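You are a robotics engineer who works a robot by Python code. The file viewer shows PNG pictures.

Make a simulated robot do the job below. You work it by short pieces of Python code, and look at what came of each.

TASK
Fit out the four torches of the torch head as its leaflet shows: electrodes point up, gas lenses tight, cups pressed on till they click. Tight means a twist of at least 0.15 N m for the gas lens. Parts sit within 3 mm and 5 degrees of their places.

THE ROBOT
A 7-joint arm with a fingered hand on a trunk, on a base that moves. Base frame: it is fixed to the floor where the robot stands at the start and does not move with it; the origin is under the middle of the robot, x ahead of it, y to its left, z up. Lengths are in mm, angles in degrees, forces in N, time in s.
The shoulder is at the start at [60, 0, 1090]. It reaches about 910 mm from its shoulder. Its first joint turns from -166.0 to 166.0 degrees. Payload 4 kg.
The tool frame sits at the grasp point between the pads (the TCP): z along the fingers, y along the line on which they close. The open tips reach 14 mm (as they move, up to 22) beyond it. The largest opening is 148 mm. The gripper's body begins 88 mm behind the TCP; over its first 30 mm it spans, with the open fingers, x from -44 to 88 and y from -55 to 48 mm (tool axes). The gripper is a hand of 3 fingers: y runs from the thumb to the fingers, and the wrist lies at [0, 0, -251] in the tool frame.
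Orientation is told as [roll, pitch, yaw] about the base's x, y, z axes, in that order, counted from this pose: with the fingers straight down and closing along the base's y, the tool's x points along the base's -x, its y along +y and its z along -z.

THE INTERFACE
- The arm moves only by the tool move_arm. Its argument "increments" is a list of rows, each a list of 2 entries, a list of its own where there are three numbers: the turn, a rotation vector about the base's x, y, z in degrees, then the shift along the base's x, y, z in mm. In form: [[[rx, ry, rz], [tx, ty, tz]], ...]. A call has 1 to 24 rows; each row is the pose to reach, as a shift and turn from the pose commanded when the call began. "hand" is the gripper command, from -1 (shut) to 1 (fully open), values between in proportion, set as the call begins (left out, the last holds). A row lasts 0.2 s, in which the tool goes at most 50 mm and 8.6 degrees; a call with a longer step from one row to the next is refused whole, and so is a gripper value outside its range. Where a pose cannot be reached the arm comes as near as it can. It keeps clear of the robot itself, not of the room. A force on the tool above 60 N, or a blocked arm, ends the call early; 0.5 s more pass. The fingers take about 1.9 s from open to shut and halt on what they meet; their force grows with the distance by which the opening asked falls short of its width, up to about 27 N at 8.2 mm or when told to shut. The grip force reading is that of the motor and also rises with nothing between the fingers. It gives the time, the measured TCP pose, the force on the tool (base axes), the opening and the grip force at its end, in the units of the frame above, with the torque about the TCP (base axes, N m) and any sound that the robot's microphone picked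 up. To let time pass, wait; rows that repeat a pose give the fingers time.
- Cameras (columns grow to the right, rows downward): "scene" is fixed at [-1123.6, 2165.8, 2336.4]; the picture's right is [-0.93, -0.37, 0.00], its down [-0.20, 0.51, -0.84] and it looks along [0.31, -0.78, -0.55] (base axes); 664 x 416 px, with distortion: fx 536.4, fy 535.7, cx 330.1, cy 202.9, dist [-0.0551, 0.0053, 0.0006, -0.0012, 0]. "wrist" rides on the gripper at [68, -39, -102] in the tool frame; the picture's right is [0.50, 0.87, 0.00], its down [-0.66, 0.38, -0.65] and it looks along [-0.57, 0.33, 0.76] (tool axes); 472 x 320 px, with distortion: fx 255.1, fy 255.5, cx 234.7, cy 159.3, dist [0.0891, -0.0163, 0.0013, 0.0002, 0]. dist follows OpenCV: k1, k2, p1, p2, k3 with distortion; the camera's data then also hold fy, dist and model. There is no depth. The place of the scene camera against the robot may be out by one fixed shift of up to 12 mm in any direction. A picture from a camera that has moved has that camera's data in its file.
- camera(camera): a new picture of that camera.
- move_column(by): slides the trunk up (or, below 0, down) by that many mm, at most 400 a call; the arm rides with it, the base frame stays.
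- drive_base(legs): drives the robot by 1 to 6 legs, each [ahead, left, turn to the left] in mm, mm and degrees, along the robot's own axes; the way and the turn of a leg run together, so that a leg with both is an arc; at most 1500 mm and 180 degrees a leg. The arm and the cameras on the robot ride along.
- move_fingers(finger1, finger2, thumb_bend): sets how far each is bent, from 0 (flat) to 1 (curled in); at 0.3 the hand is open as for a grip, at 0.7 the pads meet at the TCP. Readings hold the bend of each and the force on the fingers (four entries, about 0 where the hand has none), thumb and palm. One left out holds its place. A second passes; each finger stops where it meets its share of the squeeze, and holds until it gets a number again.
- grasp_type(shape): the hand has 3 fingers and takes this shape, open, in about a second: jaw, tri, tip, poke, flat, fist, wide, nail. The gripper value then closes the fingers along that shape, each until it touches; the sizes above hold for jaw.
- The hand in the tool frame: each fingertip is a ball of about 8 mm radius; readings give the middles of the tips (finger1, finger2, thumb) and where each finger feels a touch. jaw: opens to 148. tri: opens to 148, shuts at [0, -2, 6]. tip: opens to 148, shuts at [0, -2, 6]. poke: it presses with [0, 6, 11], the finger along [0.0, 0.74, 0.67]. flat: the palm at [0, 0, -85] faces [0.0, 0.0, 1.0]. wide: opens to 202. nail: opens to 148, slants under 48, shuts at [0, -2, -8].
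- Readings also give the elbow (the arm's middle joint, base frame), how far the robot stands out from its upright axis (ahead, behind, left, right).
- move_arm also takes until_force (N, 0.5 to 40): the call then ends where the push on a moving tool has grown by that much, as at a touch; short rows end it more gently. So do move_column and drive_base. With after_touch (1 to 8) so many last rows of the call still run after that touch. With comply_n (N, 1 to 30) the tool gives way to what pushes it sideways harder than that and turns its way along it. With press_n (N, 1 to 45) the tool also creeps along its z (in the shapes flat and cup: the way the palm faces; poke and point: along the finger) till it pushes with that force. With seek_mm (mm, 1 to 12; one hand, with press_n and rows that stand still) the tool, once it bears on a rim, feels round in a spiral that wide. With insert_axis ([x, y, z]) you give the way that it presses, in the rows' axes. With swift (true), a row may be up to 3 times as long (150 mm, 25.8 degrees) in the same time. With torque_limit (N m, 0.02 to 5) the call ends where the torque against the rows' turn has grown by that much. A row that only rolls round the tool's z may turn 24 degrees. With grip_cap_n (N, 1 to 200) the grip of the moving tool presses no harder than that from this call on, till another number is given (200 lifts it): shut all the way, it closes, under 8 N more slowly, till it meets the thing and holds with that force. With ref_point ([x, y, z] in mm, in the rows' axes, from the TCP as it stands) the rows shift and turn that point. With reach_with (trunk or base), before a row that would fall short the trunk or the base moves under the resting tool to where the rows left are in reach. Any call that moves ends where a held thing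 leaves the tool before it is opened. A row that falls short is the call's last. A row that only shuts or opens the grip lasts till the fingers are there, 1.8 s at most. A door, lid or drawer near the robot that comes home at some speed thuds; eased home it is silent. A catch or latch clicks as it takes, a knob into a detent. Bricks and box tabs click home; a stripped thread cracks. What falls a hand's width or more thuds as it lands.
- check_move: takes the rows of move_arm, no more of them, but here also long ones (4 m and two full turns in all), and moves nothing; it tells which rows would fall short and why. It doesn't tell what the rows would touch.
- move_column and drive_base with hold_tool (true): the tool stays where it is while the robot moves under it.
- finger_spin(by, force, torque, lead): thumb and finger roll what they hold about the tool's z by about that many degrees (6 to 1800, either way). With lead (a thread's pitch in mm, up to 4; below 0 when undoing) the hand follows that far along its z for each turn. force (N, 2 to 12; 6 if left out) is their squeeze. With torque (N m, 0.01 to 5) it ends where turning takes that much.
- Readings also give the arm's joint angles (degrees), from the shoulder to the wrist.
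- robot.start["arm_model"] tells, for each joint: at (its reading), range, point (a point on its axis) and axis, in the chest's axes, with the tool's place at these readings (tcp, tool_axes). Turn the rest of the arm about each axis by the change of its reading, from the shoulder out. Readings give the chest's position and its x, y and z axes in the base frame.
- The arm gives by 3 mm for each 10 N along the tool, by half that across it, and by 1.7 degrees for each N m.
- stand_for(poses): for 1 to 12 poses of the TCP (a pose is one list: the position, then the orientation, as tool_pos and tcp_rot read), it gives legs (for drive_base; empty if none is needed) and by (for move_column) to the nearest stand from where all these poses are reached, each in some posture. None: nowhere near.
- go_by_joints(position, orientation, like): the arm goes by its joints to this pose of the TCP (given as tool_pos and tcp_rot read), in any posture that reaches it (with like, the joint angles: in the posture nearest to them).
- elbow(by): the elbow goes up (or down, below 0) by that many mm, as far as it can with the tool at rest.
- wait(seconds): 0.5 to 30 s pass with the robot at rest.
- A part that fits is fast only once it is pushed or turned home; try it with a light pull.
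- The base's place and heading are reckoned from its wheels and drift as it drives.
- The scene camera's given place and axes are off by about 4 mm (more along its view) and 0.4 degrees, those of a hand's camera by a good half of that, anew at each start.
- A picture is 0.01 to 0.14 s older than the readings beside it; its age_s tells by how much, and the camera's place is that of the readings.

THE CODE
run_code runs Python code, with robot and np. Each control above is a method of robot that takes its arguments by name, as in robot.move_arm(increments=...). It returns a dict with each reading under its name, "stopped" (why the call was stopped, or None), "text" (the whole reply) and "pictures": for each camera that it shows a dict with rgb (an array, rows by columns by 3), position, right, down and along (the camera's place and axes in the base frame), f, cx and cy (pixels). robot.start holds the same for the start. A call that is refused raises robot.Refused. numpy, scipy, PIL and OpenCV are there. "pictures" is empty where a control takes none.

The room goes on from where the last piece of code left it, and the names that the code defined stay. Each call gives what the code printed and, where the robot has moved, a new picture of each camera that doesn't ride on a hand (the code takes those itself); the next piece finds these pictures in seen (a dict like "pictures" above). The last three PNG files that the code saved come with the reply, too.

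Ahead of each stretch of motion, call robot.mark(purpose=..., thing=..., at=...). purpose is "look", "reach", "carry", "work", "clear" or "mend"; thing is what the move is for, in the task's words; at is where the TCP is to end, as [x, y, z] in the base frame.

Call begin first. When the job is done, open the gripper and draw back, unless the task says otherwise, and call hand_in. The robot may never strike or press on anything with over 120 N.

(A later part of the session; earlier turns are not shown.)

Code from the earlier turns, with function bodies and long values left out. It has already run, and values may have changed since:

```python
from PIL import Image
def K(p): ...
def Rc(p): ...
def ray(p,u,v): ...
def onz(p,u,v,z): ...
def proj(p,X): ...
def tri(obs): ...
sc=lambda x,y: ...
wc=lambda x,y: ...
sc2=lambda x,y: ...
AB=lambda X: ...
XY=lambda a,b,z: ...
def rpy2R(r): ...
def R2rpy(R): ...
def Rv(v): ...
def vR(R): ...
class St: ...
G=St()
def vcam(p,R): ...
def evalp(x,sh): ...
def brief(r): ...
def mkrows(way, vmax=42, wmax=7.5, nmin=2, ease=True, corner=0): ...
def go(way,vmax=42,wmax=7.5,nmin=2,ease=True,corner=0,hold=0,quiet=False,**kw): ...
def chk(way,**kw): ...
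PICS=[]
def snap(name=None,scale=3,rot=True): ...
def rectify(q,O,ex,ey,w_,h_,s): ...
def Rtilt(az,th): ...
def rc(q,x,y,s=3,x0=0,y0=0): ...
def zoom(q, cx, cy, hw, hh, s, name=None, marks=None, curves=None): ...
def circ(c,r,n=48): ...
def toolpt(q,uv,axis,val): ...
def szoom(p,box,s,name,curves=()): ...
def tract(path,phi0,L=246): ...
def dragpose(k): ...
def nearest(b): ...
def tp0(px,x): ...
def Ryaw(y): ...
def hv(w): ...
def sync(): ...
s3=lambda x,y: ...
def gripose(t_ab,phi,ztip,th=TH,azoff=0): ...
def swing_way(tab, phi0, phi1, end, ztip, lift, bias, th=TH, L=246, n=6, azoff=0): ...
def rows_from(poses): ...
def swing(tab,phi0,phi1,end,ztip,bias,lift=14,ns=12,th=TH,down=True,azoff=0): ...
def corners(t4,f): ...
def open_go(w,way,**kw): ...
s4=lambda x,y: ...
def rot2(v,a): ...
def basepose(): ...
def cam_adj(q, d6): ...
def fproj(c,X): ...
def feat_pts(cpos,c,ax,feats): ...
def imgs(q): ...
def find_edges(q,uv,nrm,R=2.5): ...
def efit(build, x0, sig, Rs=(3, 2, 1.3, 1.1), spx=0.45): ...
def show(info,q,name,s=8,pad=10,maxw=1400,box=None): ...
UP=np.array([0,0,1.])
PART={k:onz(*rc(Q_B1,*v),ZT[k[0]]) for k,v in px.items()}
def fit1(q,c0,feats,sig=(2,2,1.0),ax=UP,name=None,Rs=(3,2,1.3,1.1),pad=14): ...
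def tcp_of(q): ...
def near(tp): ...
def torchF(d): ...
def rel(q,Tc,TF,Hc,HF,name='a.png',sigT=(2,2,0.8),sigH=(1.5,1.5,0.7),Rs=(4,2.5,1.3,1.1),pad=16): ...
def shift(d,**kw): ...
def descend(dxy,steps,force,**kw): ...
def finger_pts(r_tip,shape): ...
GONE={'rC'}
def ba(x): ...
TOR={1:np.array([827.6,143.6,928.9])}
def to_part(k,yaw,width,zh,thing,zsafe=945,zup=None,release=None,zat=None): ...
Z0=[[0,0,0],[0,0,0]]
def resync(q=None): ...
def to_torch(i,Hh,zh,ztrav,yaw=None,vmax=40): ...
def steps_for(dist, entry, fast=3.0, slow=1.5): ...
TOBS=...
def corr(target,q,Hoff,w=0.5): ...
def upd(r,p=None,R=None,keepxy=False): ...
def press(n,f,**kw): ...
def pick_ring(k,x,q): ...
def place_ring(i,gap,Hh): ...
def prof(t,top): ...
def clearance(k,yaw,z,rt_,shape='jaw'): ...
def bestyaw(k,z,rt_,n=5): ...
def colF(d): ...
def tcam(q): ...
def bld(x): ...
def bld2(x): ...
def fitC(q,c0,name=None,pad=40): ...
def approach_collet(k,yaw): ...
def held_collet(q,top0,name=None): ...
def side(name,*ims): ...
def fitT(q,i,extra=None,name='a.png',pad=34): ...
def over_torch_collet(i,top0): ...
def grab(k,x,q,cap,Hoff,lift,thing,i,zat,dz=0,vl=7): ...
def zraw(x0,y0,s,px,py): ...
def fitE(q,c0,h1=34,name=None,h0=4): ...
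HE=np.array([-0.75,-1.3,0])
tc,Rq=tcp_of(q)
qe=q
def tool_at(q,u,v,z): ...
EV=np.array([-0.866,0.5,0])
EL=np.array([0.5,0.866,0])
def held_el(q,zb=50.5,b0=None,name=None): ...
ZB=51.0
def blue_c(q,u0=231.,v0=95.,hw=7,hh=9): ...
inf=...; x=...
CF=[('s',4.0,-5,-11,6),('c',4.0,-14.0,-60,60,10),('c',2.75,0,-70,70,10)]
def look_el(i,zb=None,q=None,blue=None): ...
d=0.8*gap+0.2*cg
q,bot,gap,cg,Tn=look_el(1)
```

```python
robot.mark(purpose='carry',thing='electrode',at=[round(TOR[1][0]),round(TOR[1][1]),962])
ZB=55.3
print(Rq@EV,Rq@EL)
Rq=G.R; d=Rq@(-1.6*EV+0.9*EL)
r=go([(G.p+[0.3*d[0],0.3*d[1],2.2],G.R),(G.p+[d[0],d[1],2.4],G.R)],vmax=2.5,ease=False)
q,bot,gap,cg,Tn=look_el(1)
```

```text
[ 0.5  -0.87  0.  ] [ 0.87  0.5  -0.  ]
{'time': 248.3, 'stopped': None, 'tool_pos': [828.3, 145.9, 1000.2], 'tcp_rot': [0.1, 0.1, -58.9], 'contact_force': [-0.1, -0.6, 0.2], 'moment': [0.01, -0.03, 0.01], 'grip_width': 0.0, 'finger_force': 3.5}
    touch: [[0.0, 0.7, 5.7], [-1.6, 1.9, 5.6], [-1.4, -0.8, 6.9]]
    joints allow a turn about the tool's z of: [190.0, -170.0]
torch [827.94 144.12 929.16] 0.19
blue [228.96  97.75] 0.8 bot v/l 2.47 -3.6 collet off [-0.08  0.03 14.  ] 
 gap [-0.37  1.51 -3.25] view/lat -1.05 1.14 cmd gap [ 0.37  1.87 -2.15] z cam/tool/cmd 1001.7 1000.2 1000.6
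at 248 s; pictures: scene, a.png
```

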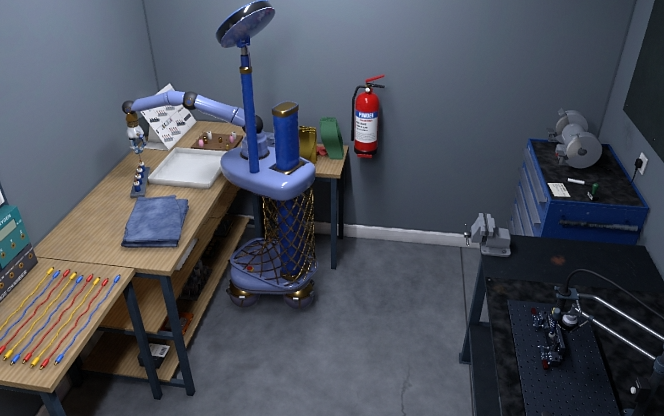

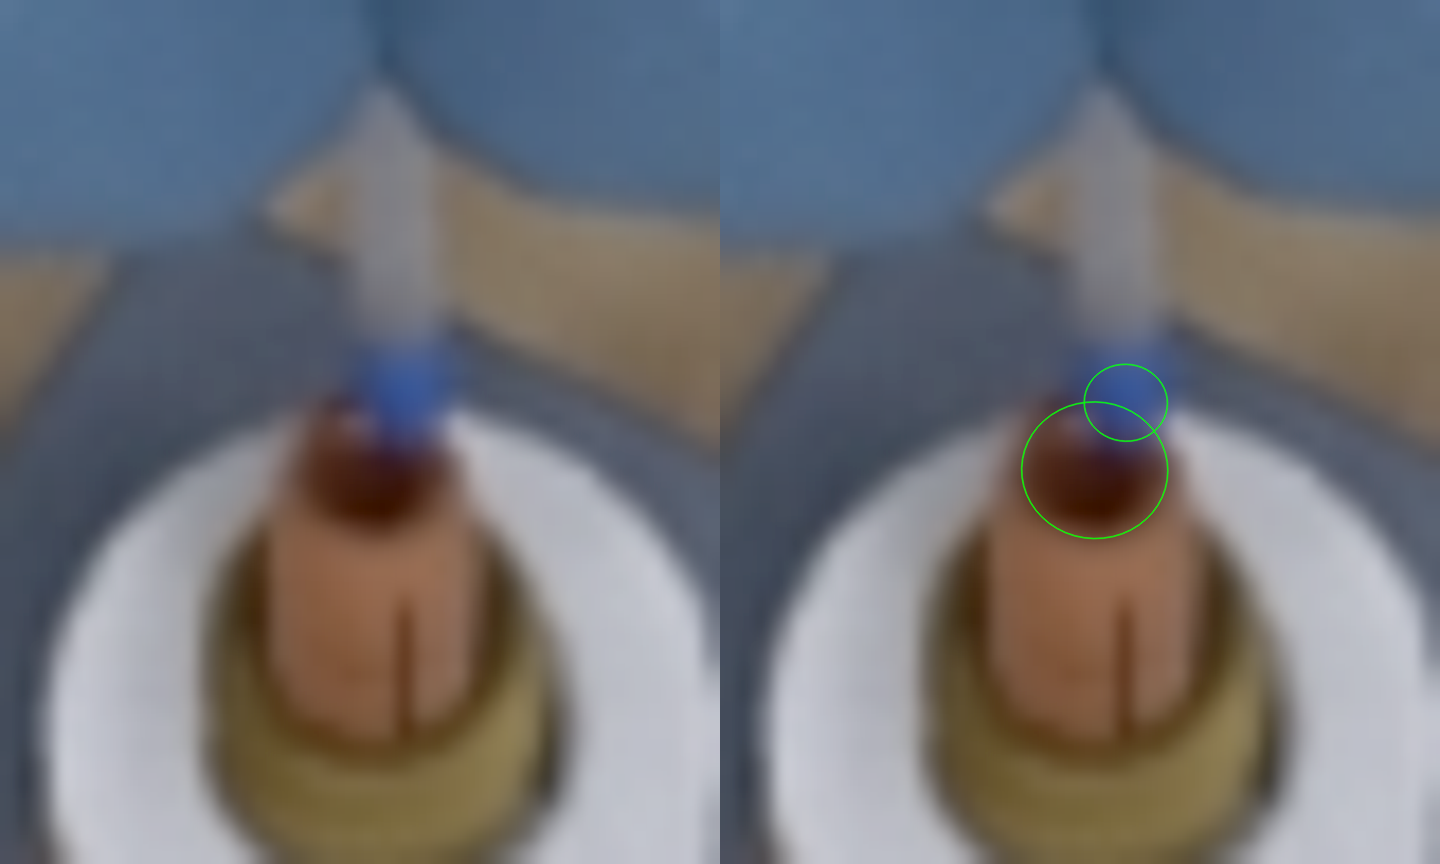

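```python
d=G.R@(-1.6*EV+1.2*EL); print(d)
r=descend(d[:2],[0,0,0.6,0.7,0.7,0.7,0.8,1.0,1.0,1.5],1.5)
q,bot,gap,cg,Tn=look_el(1,blue=(229,97.7))
```

```text
[-0.83  1.82  0.  ]
{'time': 250.8, 'stopped': None, 'tool_pos': [827.0, 148.1, 992.6], 'tcp_rot': [0.1, 0.1, -58.9], 'contact_force': [0.3, 0.2, -0.3], 'moment': [0.0, 0.01, 0.01], 'grip_width': 0.5, 'finger_force': 2.5}
    touch: [[-0.4, 0.6, 4.6], [-2.8, 1.4, 4.4], [-1.0, -0.6, 6.2]]
    joints allow a turn about the tool's z of: [190.0, -170.0]
torch [827.03 142.82 929.35] 0.22
blue (229, 97.7) 1 bot v/l 2.43 -3.58 collet off [-0.08  0.97 14.  ] 
 gap [0.07 0.03 5.5 ] view/lat 0.05 0.08 cmd gap [1.22 0.01 4.85] z cam/tool/cmd 993.2 992.6 993.6
at 251 s; pictures: scene, a.png
```

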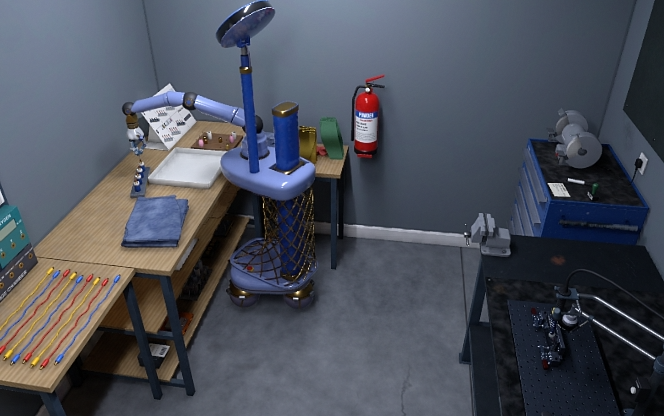

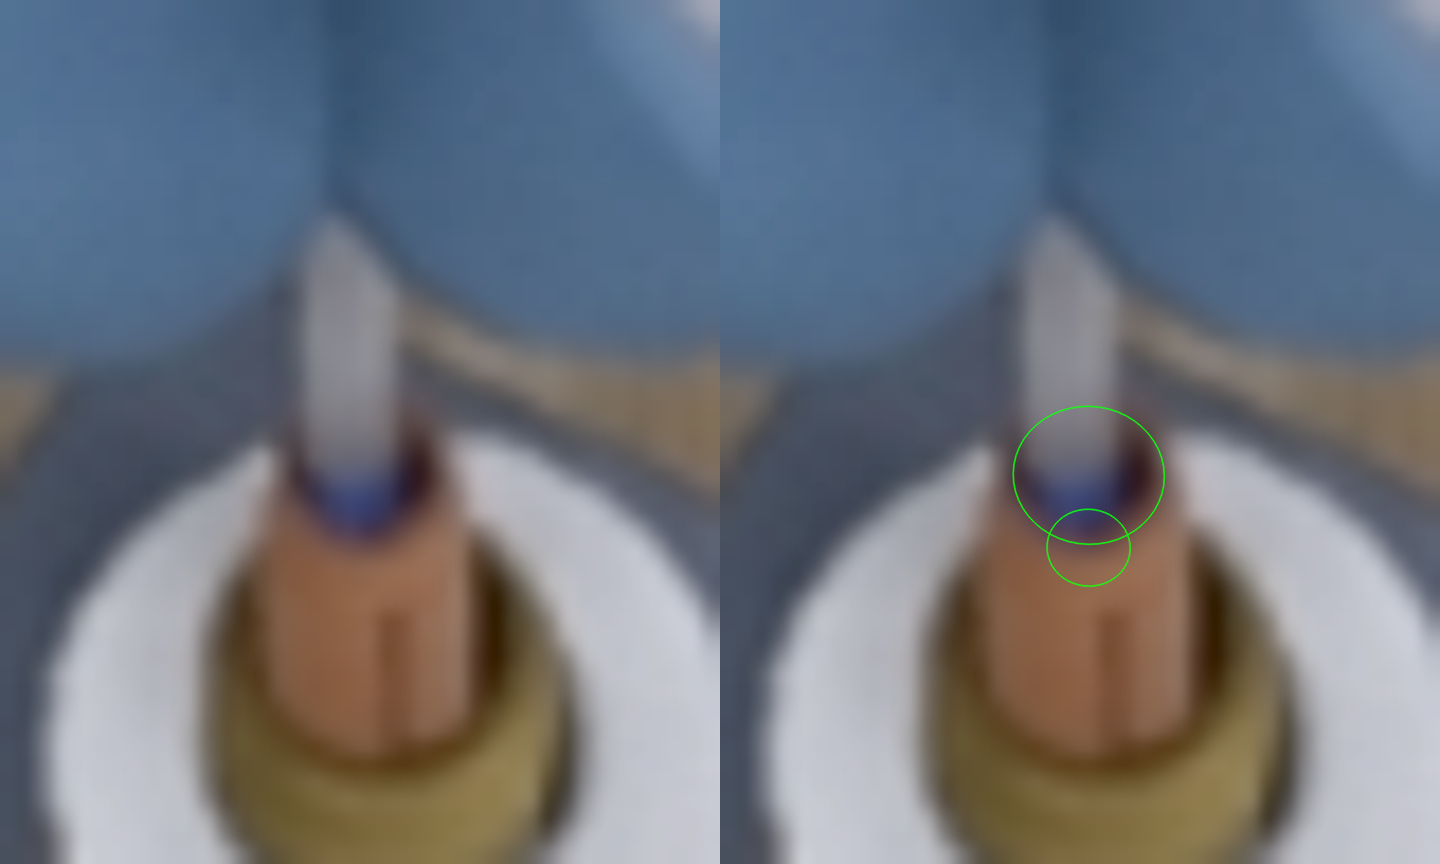

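```python
d=G.R@(0.9*EV-1.9*EL); print(d)
zs=np.cumsum([1,1.5,2,2.5,3,3,3,3,2.5,2,1.5,1.2,1.2,1.2,1.2,1.2,1.2,1.2,1.2])
rows=[[[0,0,0],[round(float(d[0]*min(1,(k+1)/3)),2),round(float(d[1]*min(1,(k+1)/3)),2),-round(float(z),2)]] for k,z in enumerate(zs)]
aim=G.p+[d[0],d[1],-zs[-1]]
r=robot.move_arm(increments=rows,until_force=2.0); upd(r,aim,G.R); brief(r)
q=snap(); zoom(q,233,118,40,55,10,'b.png'); print(G.p,tcp_of(q)[0])
```

```text
[-0.12 -2.1   0.  ]
{'time': 254.8, 'stopped': "stopped in row 17: the force on the tool changed by as much as was asked; the commanded pose now lies on the row's line, as far along as the tool got", 'tool_pos': [827.6, 147.7, 961.8], 'tcp_rot': [0.2, 0.0, -58.9], 'contact_force': [-0.5, 0.0, 0.7], 'moment': [-0.05, 0.0, -0.02], 'grip_width': 0.1, 'finger_force': 2.9}
    touch: [[-0.2, 0.9, 7.0], [-2.9, 2.8, 6.2], [-0.5, -1.2, 6.5]]
    joints allow a turn about the tool's z of: [190.0, -180.0]
    stopped in row 17: the force on the tool changed by as much as was asked; the commanded pose now lies on the row's line, as far along as the tool got
[825.69 145.64 961.8 ] [826.   147.42 962.84]
at 255 s; pictures: scene, b.png
```

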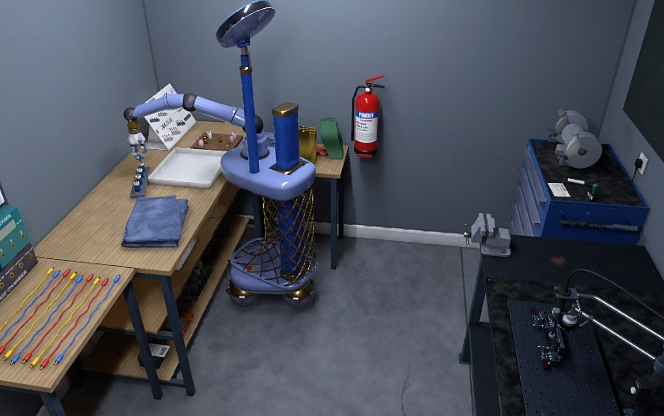

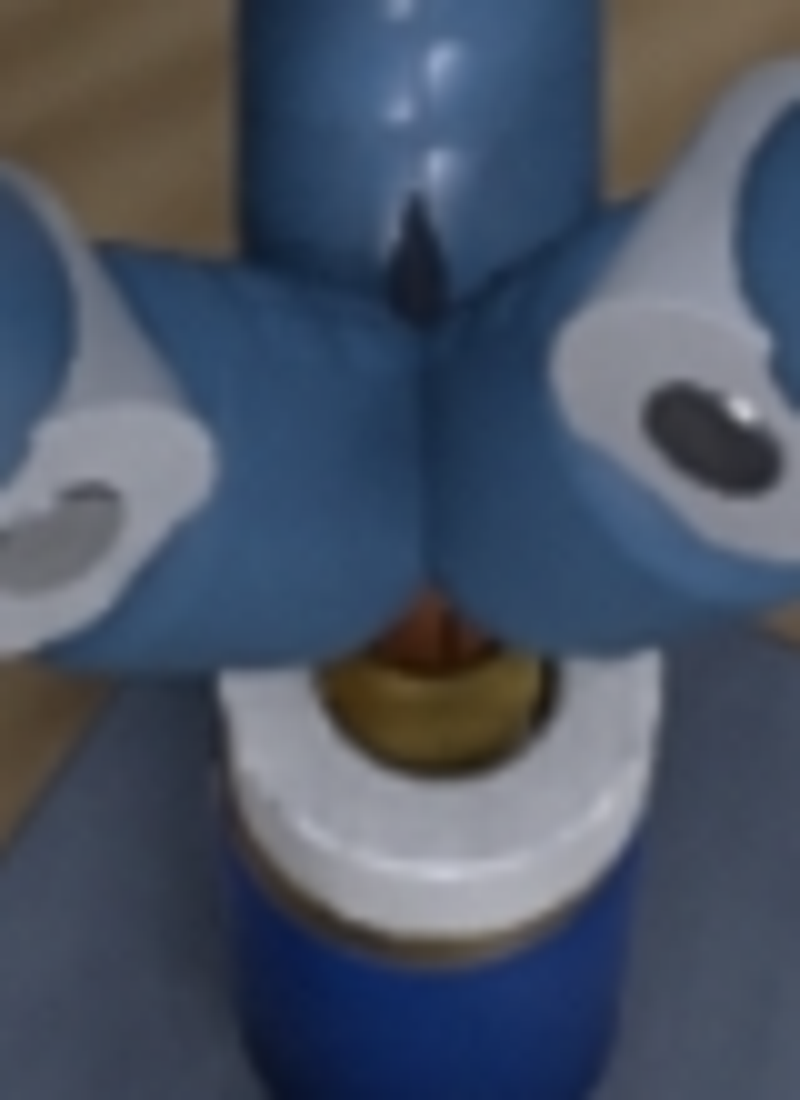

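```python
ETIP={}
def release_el(i):
    robot.mark(purpose='clear',thing='electrode',at=[round(G.p[0]),round(G.p[1]),995])
    r=robot.move_arm(increments=[Z0],hand=hv(13)); upd(r,G.p,G.R)
    q=snap(); a,_,_=zoom(q,233,128,30,45,8); return a
def approach_el(k,yaw,zg=908.7):
    q=to_part(k,yaw,13,936,'electrode',zsafe=957,zup=1002,zat=909); resync(q)
    x,a1=fitE(q,PART[k])
    d=corr(x,q,HE+1.0*EV,0.7); d[2]=zg-G.p[2]; print(d)
    r=go([(G.p+[d[0],d[1],-6],G.R),(G.p+d,G.R)],vmax=6,until_force=2)
    q=snap(); x,a2=fitE(q,x,h1=14); side('a.png',a1,a2,zoom(q,233,128,30,45,8)[0]); return q,x
a0=release_el(1); Image.fromarray(a0).save('b.png')
q,x=approach_el('e2',-27)
```

```text
{'time': 259.3, 'stopped': None, 'tool_pos': [740.5, -341.0, 937.5], 'tcp_rot': [0.0, -0.1, -26.8], 'contact_force': [0.9, -0.2, -1.0], 'moment': [0.01, 0.01, 0.0], 'grip_width': 14.1, 'finger_force': 0.0}
    joints allow a turn about the tool's z of: [290.0, -110.0]
hole [ 742.17 -339.92  869.53] tilt [-0.13  1.81] 0.42 in tool [-1.    2.01 68.15]
[  0.71   2.32 -28.89]
{'time': 261.3, 'stopped': None, 'tool_pos': [740.4, -336.8, 906.9], 'tcp_rot': [0.0, -0.1, -26.9], 'contact_force': [0.1, -0.7, 0.0], 'moment': [0.02, 0.02, 0.0], 'grip_width': 14.1, 'finger_force': 0.0}
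    joints allow a turn about the tool's z of: [290.0, -110.0]
hole [ 741.84 -340.7   869.51] tilt [-0.1  -0.63] 0.38 in tool [-2.66 -2.34 38.28]
at 261 s; pictures: scene, b.png, a.png
```

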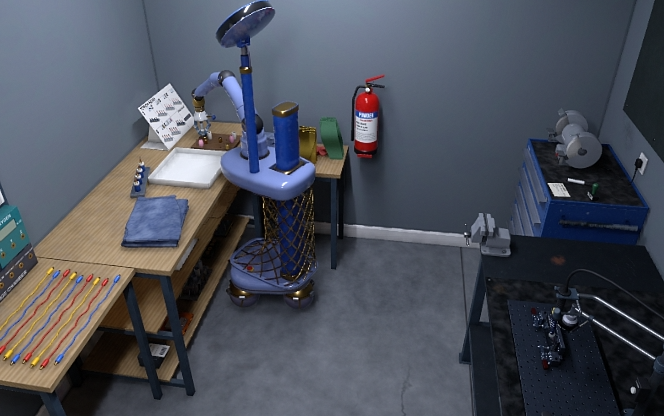

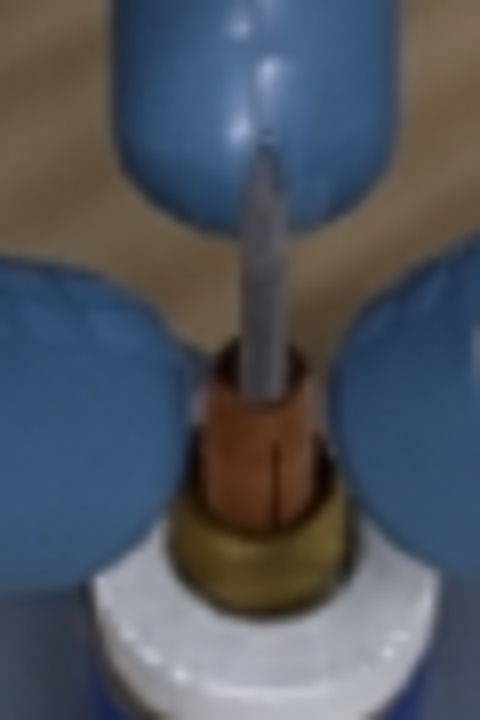

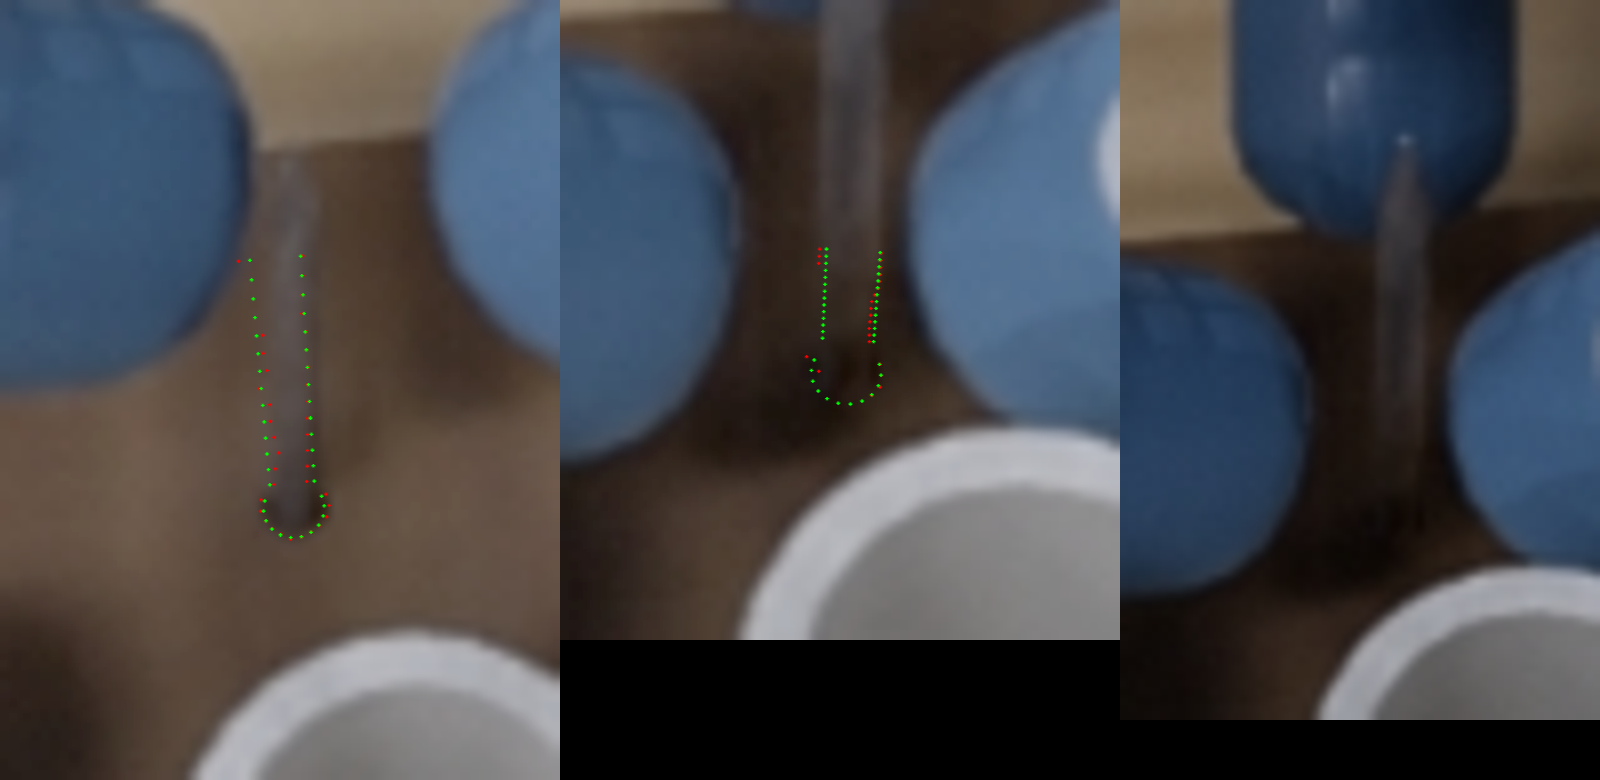

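```python
def grab_el(k,dv,dl,i,dz=0):
    d=G.R@(dv*EV+dl*EL); d[2]=dz
    r=robot.move_arm(increments=[[[0,0,0],d.round(2).tolist()]]*3,hand=-1,grip_cap_n=3); upd(r,G.p+d,G.R); brief(r); print(r['finger forces'],r['fingertips'])
    q=snap(); a=zoom(q,233,118,30,50,8)[0]; zg=(tcp_of(q)[0][2],G.mp[2]); print('grip z',zg)
    if min(np.array(r['finger forces'])[[0,1,4]])<1: Image.fromarray(a).save('b.png'); return None
    GONE.add(k); robot.mark(purpose='carry',thing='electrode',at=[round(TOR[i][0]),round(TOR[i][1]),962])
    r=go([(G.p+[0,0,22],G.R)],vmax=6,quiet=True); print(r['finger forces'],r['contact_force'])
    q=snap(); side('b.png',a,zoom(q,233,118,30,50,8)[0])
    c_,m=blue_c(q); zb=55.8+(np.mean(zg)-908.0); b=tool_at(q,c_[0],c_[1]-0.62,zb); print('blue',c_,m,'zb',zb,'v/l',b@EV,b@EL)
    return b if m>0.55 else None
bot=grab_el('e2',1.0,-1.6,2,dz=0.3)
if bot is not None:
    ZB=bot[2]; q=to_torch(2,bot,943.2+ZB+4.5,1012,vmax=36)
    q,bot,gap,cg,Tn=look_el(2,q=q)
```

```text
{'time': 262.4, 'stopped': None, 'tool_pos': [742.0, -338.2, 908.1], 'tcp_rot': [0.0, -0.1, -26.9], 'contact_force': [-0.5, 0.6, -0.4], 'moment': [0.01, -0.01, 0.01], 'grip_width': 0.0, 'finger_force': 2.5}
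    mean force: [0.2, -0.19, 0.42]
    touch: [[-0.3, -0.3, 5.7], [-3.0, 0.0, 6.0], [-0.5, -1.8, 5.7]]
    joints allow a turn about the tool's z of: [290.0, -110.0]
[2.2, 2.6, 0.1, 0.0, 2.4, 0.1] [[6.2, 2.8, 6.4], [-7.0, 3.6, 6.7], [0.2, -7.7, 6.0]]
grip z (np.float64(910.2577251132317), np.float64(908.1))
[2.1, 2.4, 0.1, 0.0, 2.3, 0.1] [-0.4, -0.4, -0.8]
blue [230.68  94.25] 0.7388059701492538 zb 56.97886255661585 v/l 0.7882050724514085 -2.4530109299243157
{'time': 268.1, 'stopped': None, 'tool_pos': [792.2, 207.9, 1003.6], 'tcp_rot': [0.2, -0.2, -58.4], 'contact_force': [0.5, -0.2, -0.5], 'moment': [-0.02, -0.02, -0.02], 'grip_width': 2.7, 'finger_force': 2.7}
    touch: [[-0.2, -0.6, 4.8], [-3.1, -0.1, 5.2], [-0.8, -1.8, 4.7]]
    joints allow a turn about the tool's z of: [180.0, -180.0]
[1.9, 2.4, 0.0, 0.0, 2.5, 0.1]
torch [788.47 203.76 929.17] 0.28
blue [231.18  95.25] 0.87 bot v/l 1.51 -2.12 collet off [-0.22  0.38 14.  ] 
 gap [-2.87 -0.05 -5.71] view/lat -2.53 -1.41 cmd gap [-0.79  0.05 -4.52] z cam/tool/cmd 1005.9 1003.6 1004.678862556616
at 268 s; pictures: scene, b.png, a.png
```

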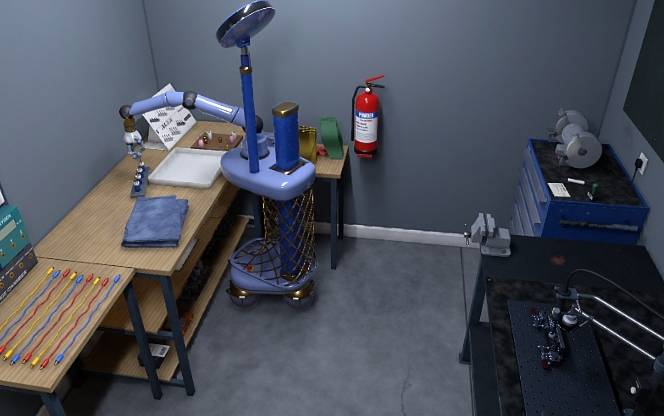

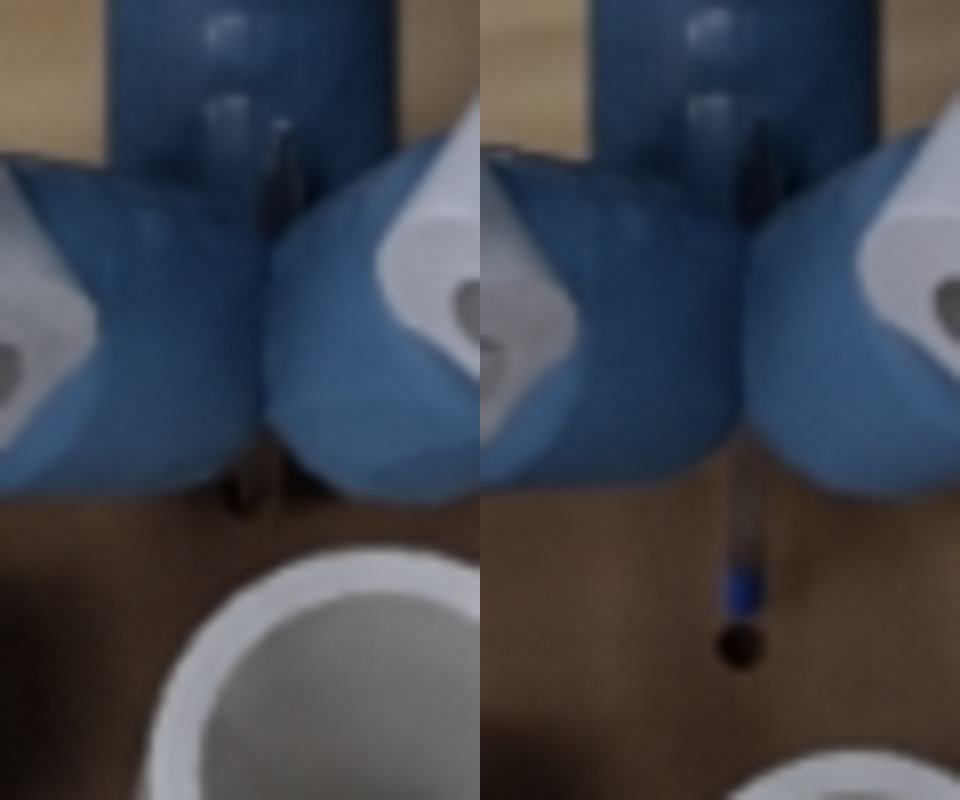

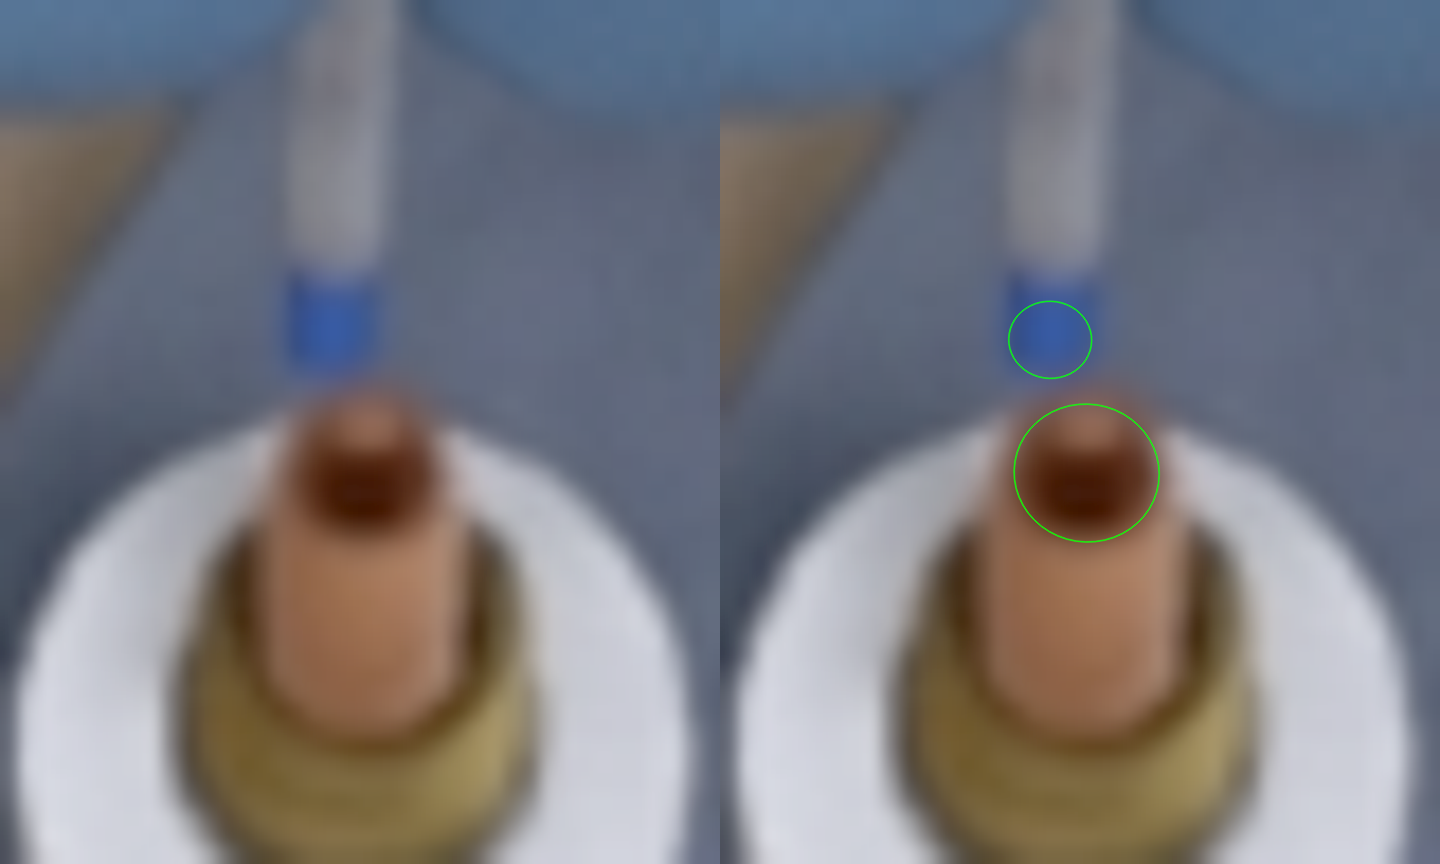

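```python
ZB=56.4
d=0.7*gap+0.3*cg; print(d)
r=descend(d[:2],[1.2,1.2,0.4,0],1.5)
q,bot,gap,cg,Tn=look_el(2)
```

```text
[-2.25 -0.02 -5.36]
{'time': 269.2, 'stopped': None, 'tool_pos': [789.1, 207.4, 1003.1], 'tcp_rot': [-0.1, -0.1, -58.7], 'contact_force': [-0.8, -0.1, 0.8], 'moment': [-0.01, -0.02, -0.02], 'grip_width': 2.7, 'finger_force': 3.1}
    touch: [[0.0, -0.4, 5.6], [-2.4, -1.0, 5.2], [-0.9, -2.1, 5.2]]
    joints allow a turn about the tool's z of: [180.0, -180.0]
torch [787.59 205.39 929.22] 0.2
blue [231.27  95.16] 0.86 bot v/l 1.16 -2.06 collet off [-0.19  0.34 14.  ] 
 gap [ 0.38 -0.59 -2.62] view/lat 0.62 -0.33 cmd gap [ 1.73 -0.15 -2.3 ] z cam/tool/cmd 1002.2 1003.1 1001.878862556616
at 269 s; pictures: scene, a.png
```

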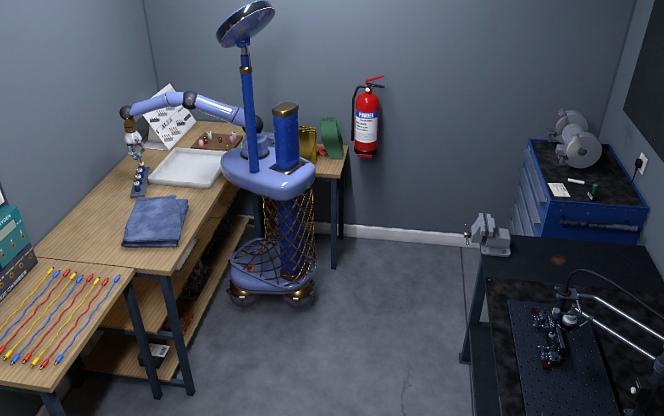

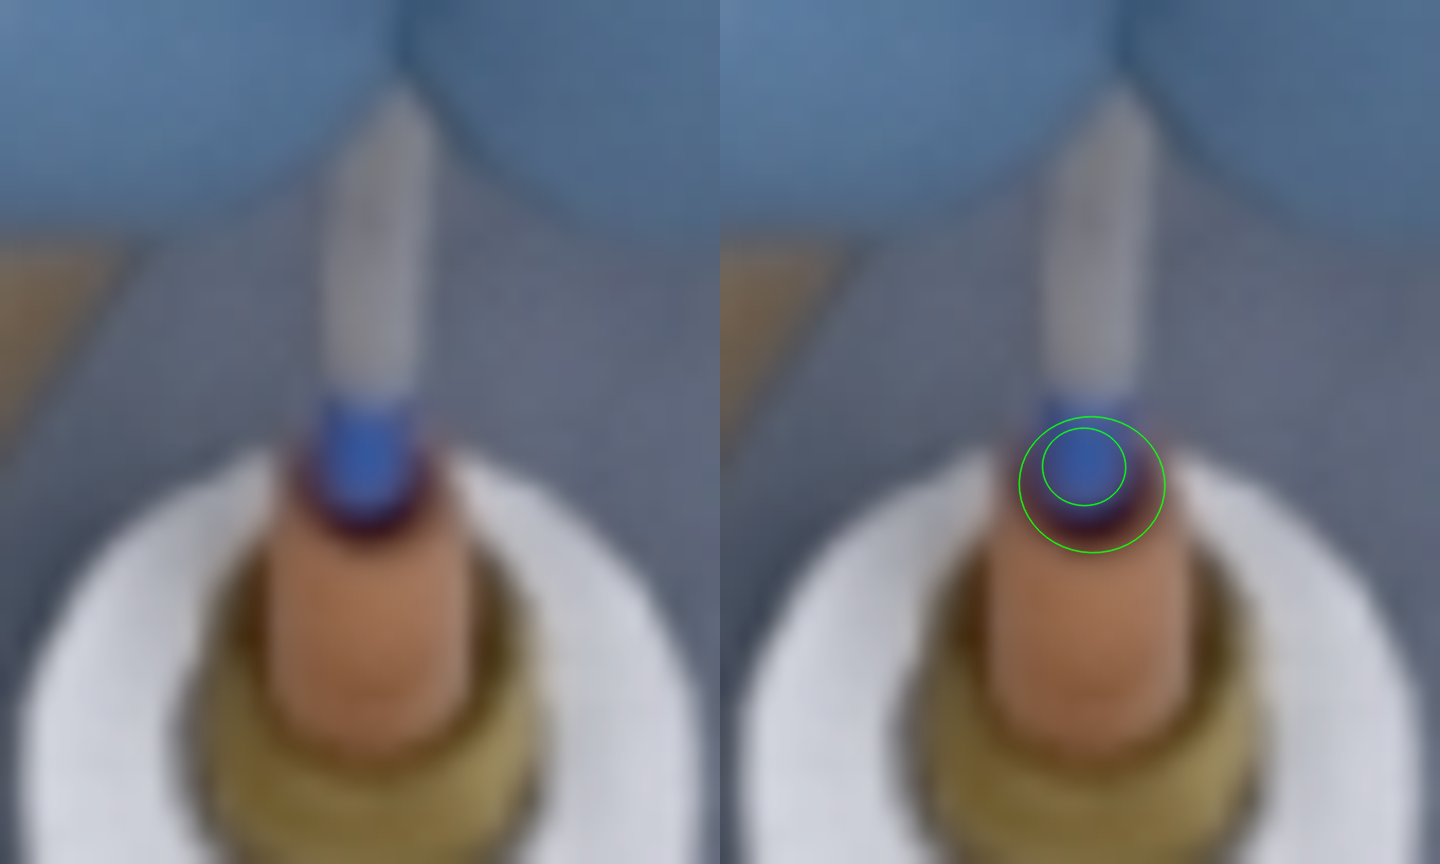

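```python
def insert_el(d,h,straight=(0,0)):
    n=max(3,int(np.ceil((h+2.5)/0.75))); st=[0.3]+[(h+2.2)/n]*n+[1.3,2,3]
    rest=h+33-sum(st); m=int(np.ceil(rest/3.6)); st+=[rest/m]*m+[1.6]
    st+=[1.2]*min(5,24-len(st)); zs=np.cumsum(st); s=np.array(straight,float)
    rows=[[[0,0,0],[*np.round(np.array(d[:2])+s[:2]*np.clip((z-h-3)/7,0,1),2).tolist(),-round(float(z),2)]] for z in zs]
    aim=G.p+np.array(rows[-1][1]); r=robot.move_arm(increments=rows,until_force=1.8); upd(r,aim,G.R); brief(r)
    q=snap(); zoom(q,233,118,40,55,8,'b.png'); print(len(rows),G.p,tcp_of(q)[0]); return r
r=insert_el([0.6,-0.45],2.6,G.R@(-0.3*EL))
```

```text
{'time': 271.9, 'stopped': "stopped in row 11: the force on the tool changed by as much as was asked; the commanded pose now lies on the row's line, as far along as the tool got", 'tool_pos': [790.5, 206.7, 995.6], 'tcp_rot': [-0.1, -0.1, -58.7], 'contact_force': [0.3, 0.1, -1.5], 'moment': [-0.01, 0.0, 0.03], 'grip_width': 3.1, 'finger_force': 3.2}
    touch: [[0.0, -0.1, 5.1], [-3.1, -0.4, 5.6], [-0.6, -2.3, 5.1]]
    joints allow a turn about the tool's z of: [190.0, -180.0]
    stopped in row 11: the force on the tool changed by as much as was asked; the commanded pose now lies on the row's line, as far along as the tool got
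24 [788.4  206.13 995.6 ] [789.54 205.46 996.67]
at 272 s; pictures: scene, b.png
```

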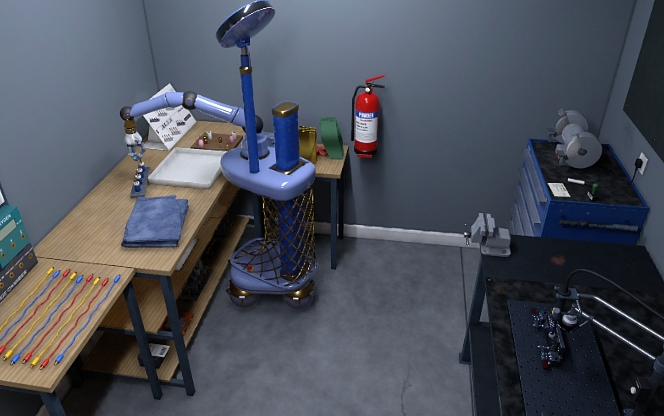

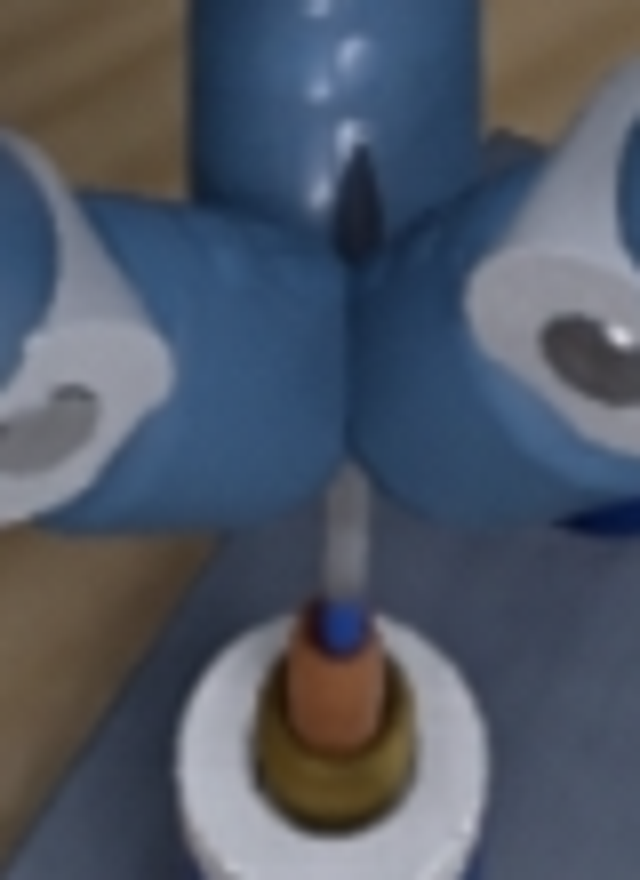

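```python
ZB=54.4
q,bot,gap,cg,Tn=look_el(2)
print(r['text'])
```

```text
torch [789.01 203.28 929.24] 0.19
blue [230.74  95.15] 0.85 bot v/l 0.14 -2.37 collet off [-0.41  0.37 14.  ] 
 gap [-0.01  0.45  0.97] view/lat -0.22 0.39 cmd gap [2.32 0.35 1.98] z cam/tool/cmd 996.7 995.6 995.6
time: 271.9
tool_pos: [790.5, 206.7, 995.6]
tcp_rot: [-0.1, -0.1, -58.7]
contact_force: [0.3, 0.1, -1.5]
moment: [-0.01, 0.0, 0.03]
grip_width: 3.1
finger_force: 3.2
shape: tip
bend: [0.71, 0.7, 0.69]
finger forces: [1.7, 2.7, 0.1, 0.0, 2.5, 0.0]
fingertips: [[6.0, 3.0, 4.7], [-8.1, 3.5, 5.4], [-0.1, -8.2, 4.9]]
touch: [[0.0, -0.1, 5.1], [-3.1, -0.4, 5.6], [-0.6, -2.3, 5.1]]
joint angles: [-31.1, 59.6, 16.3, 46.5, -14.6, 75.4, 1.3]
elbow: [516.6, 41.7, 1294.9]
joints allow a turn about the tool's z of: [190.0, -180.0]
trunk travel left (down, up): [-590.0, 0.0]
robot x, y, heading: [167.4, -66.5, -10.7]
stands out: [613.0, 308.0, 435.0, 325.0]
chest position: [172.7, -65.5, 1154.5]
chest axes: [[0.9831, -0.1832, -0.0001], [0.1832, 0.9831, -0.0001], [0.0001, 0.0001, 1.0]]
stopped in row 11: the force on the tool changed by as much as was asked; the commanded pose now lies on the row's line, as far along as the tool got
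at 272 s; pictures: a.png
```

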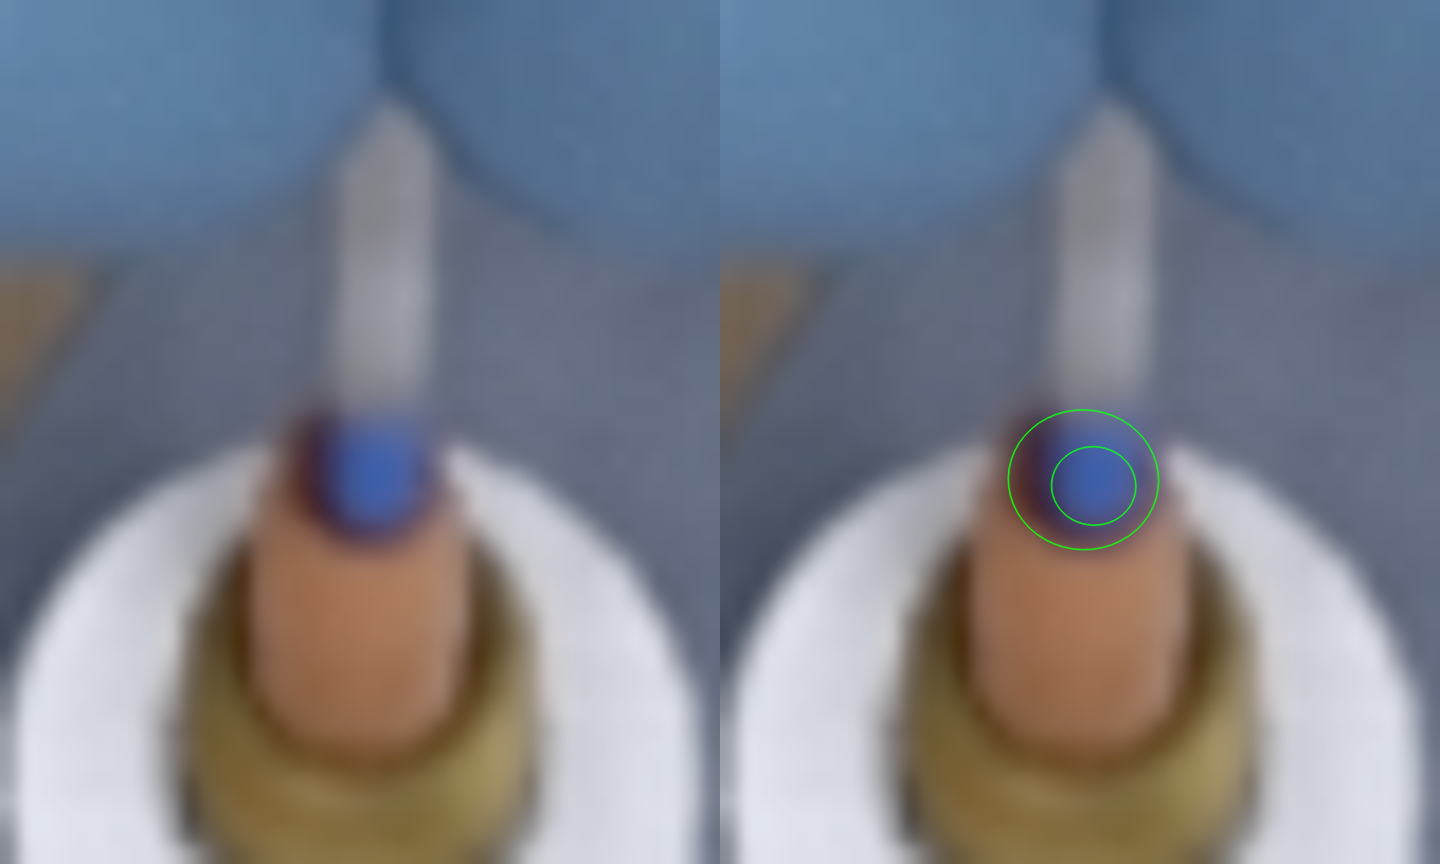

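```python
ims=[]
for qq in (PICS[-5],PICS[-4],PICS[-3],PICS[-1]):
    a=zoom(qq,231,124,14,40,13)[0]; ims.append((255*(a/255.)**0.7).astype(np.uint8)); print(qq['tp'])
side('a.png',*ims)
```

```text
[ 743.5 -337.   931.1]
[ 792.2  207.9 1003.6]
[ 789.1  207.4 1003.1]
[790.5 206.7 995.6]
at 272 s; pictures: a.png
```

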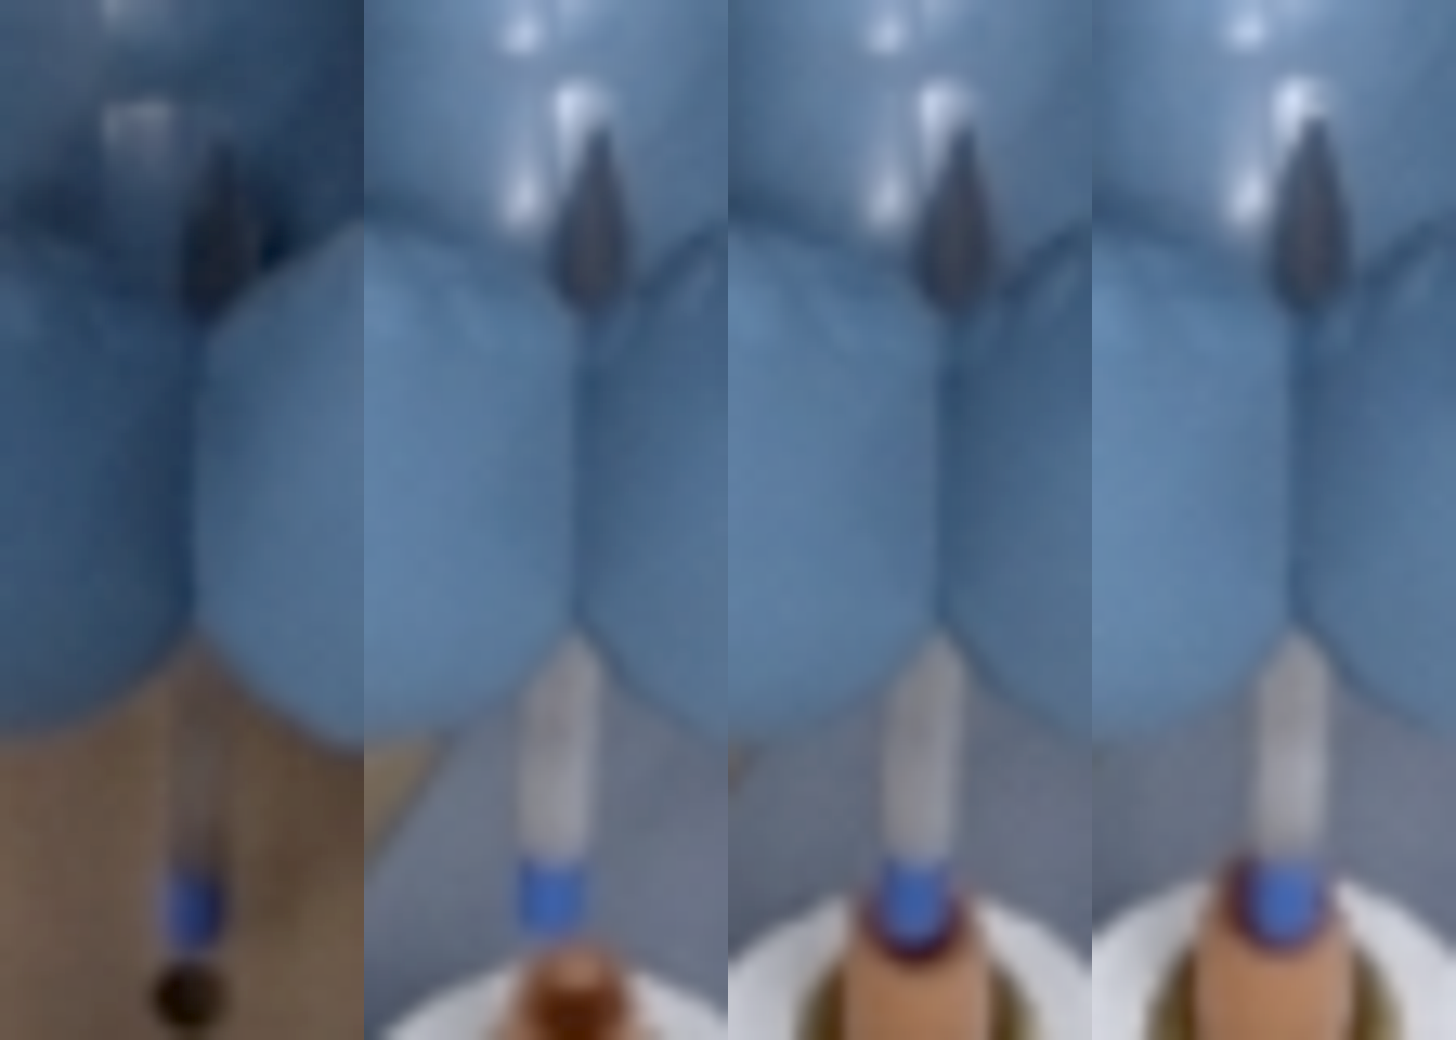

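```python
d=G.R@(0.35*EV+0.55*EL); print(d)
r=descend(d[:2],[-1.0,0,0.5,0.5,0.5,0.5,0.6,0.7,0.8,1.0,1.0],1.6)
q,bot,gap,cg,Tn=look_el(2,blue=(230.8,95.2))
```

```text
[0.57 0.32 0.  ]
{'time': 274.4, 'stopped': None, 'tool_pos': [789.4, 206.6, 990.8], 'tcp_rot': [-0.1, -0.1, -58.7], 'contact_force': [0.1, 1.1, -0.5], 'moment': [-0.02, 0.0, 0.02], 'grip_width': 2.7, 'finger_force': 2.6}
    touch: [[0.2, 0.2, 4.7], [-3.0, 0.6, 4.7], [-1.2, -1.8, 5.0]]
    joints allow a turn about the tool's z of: [190.0, -180.0]
torch [789.2  204.95 929.16] 0.15
blue (230.8, 95.2) 1 bot v/l 0.18 -2.34 collet off [-0.6   0.43 13.99] 
 gap [ 0.46 -0.1   7.07] view/lat 0.46 0.12 cmd gap [1.7  0.02 7.08] z cam/tool/cmd 990.5 990.8 990.5
at 274 s; pictures: scene, a.png
```

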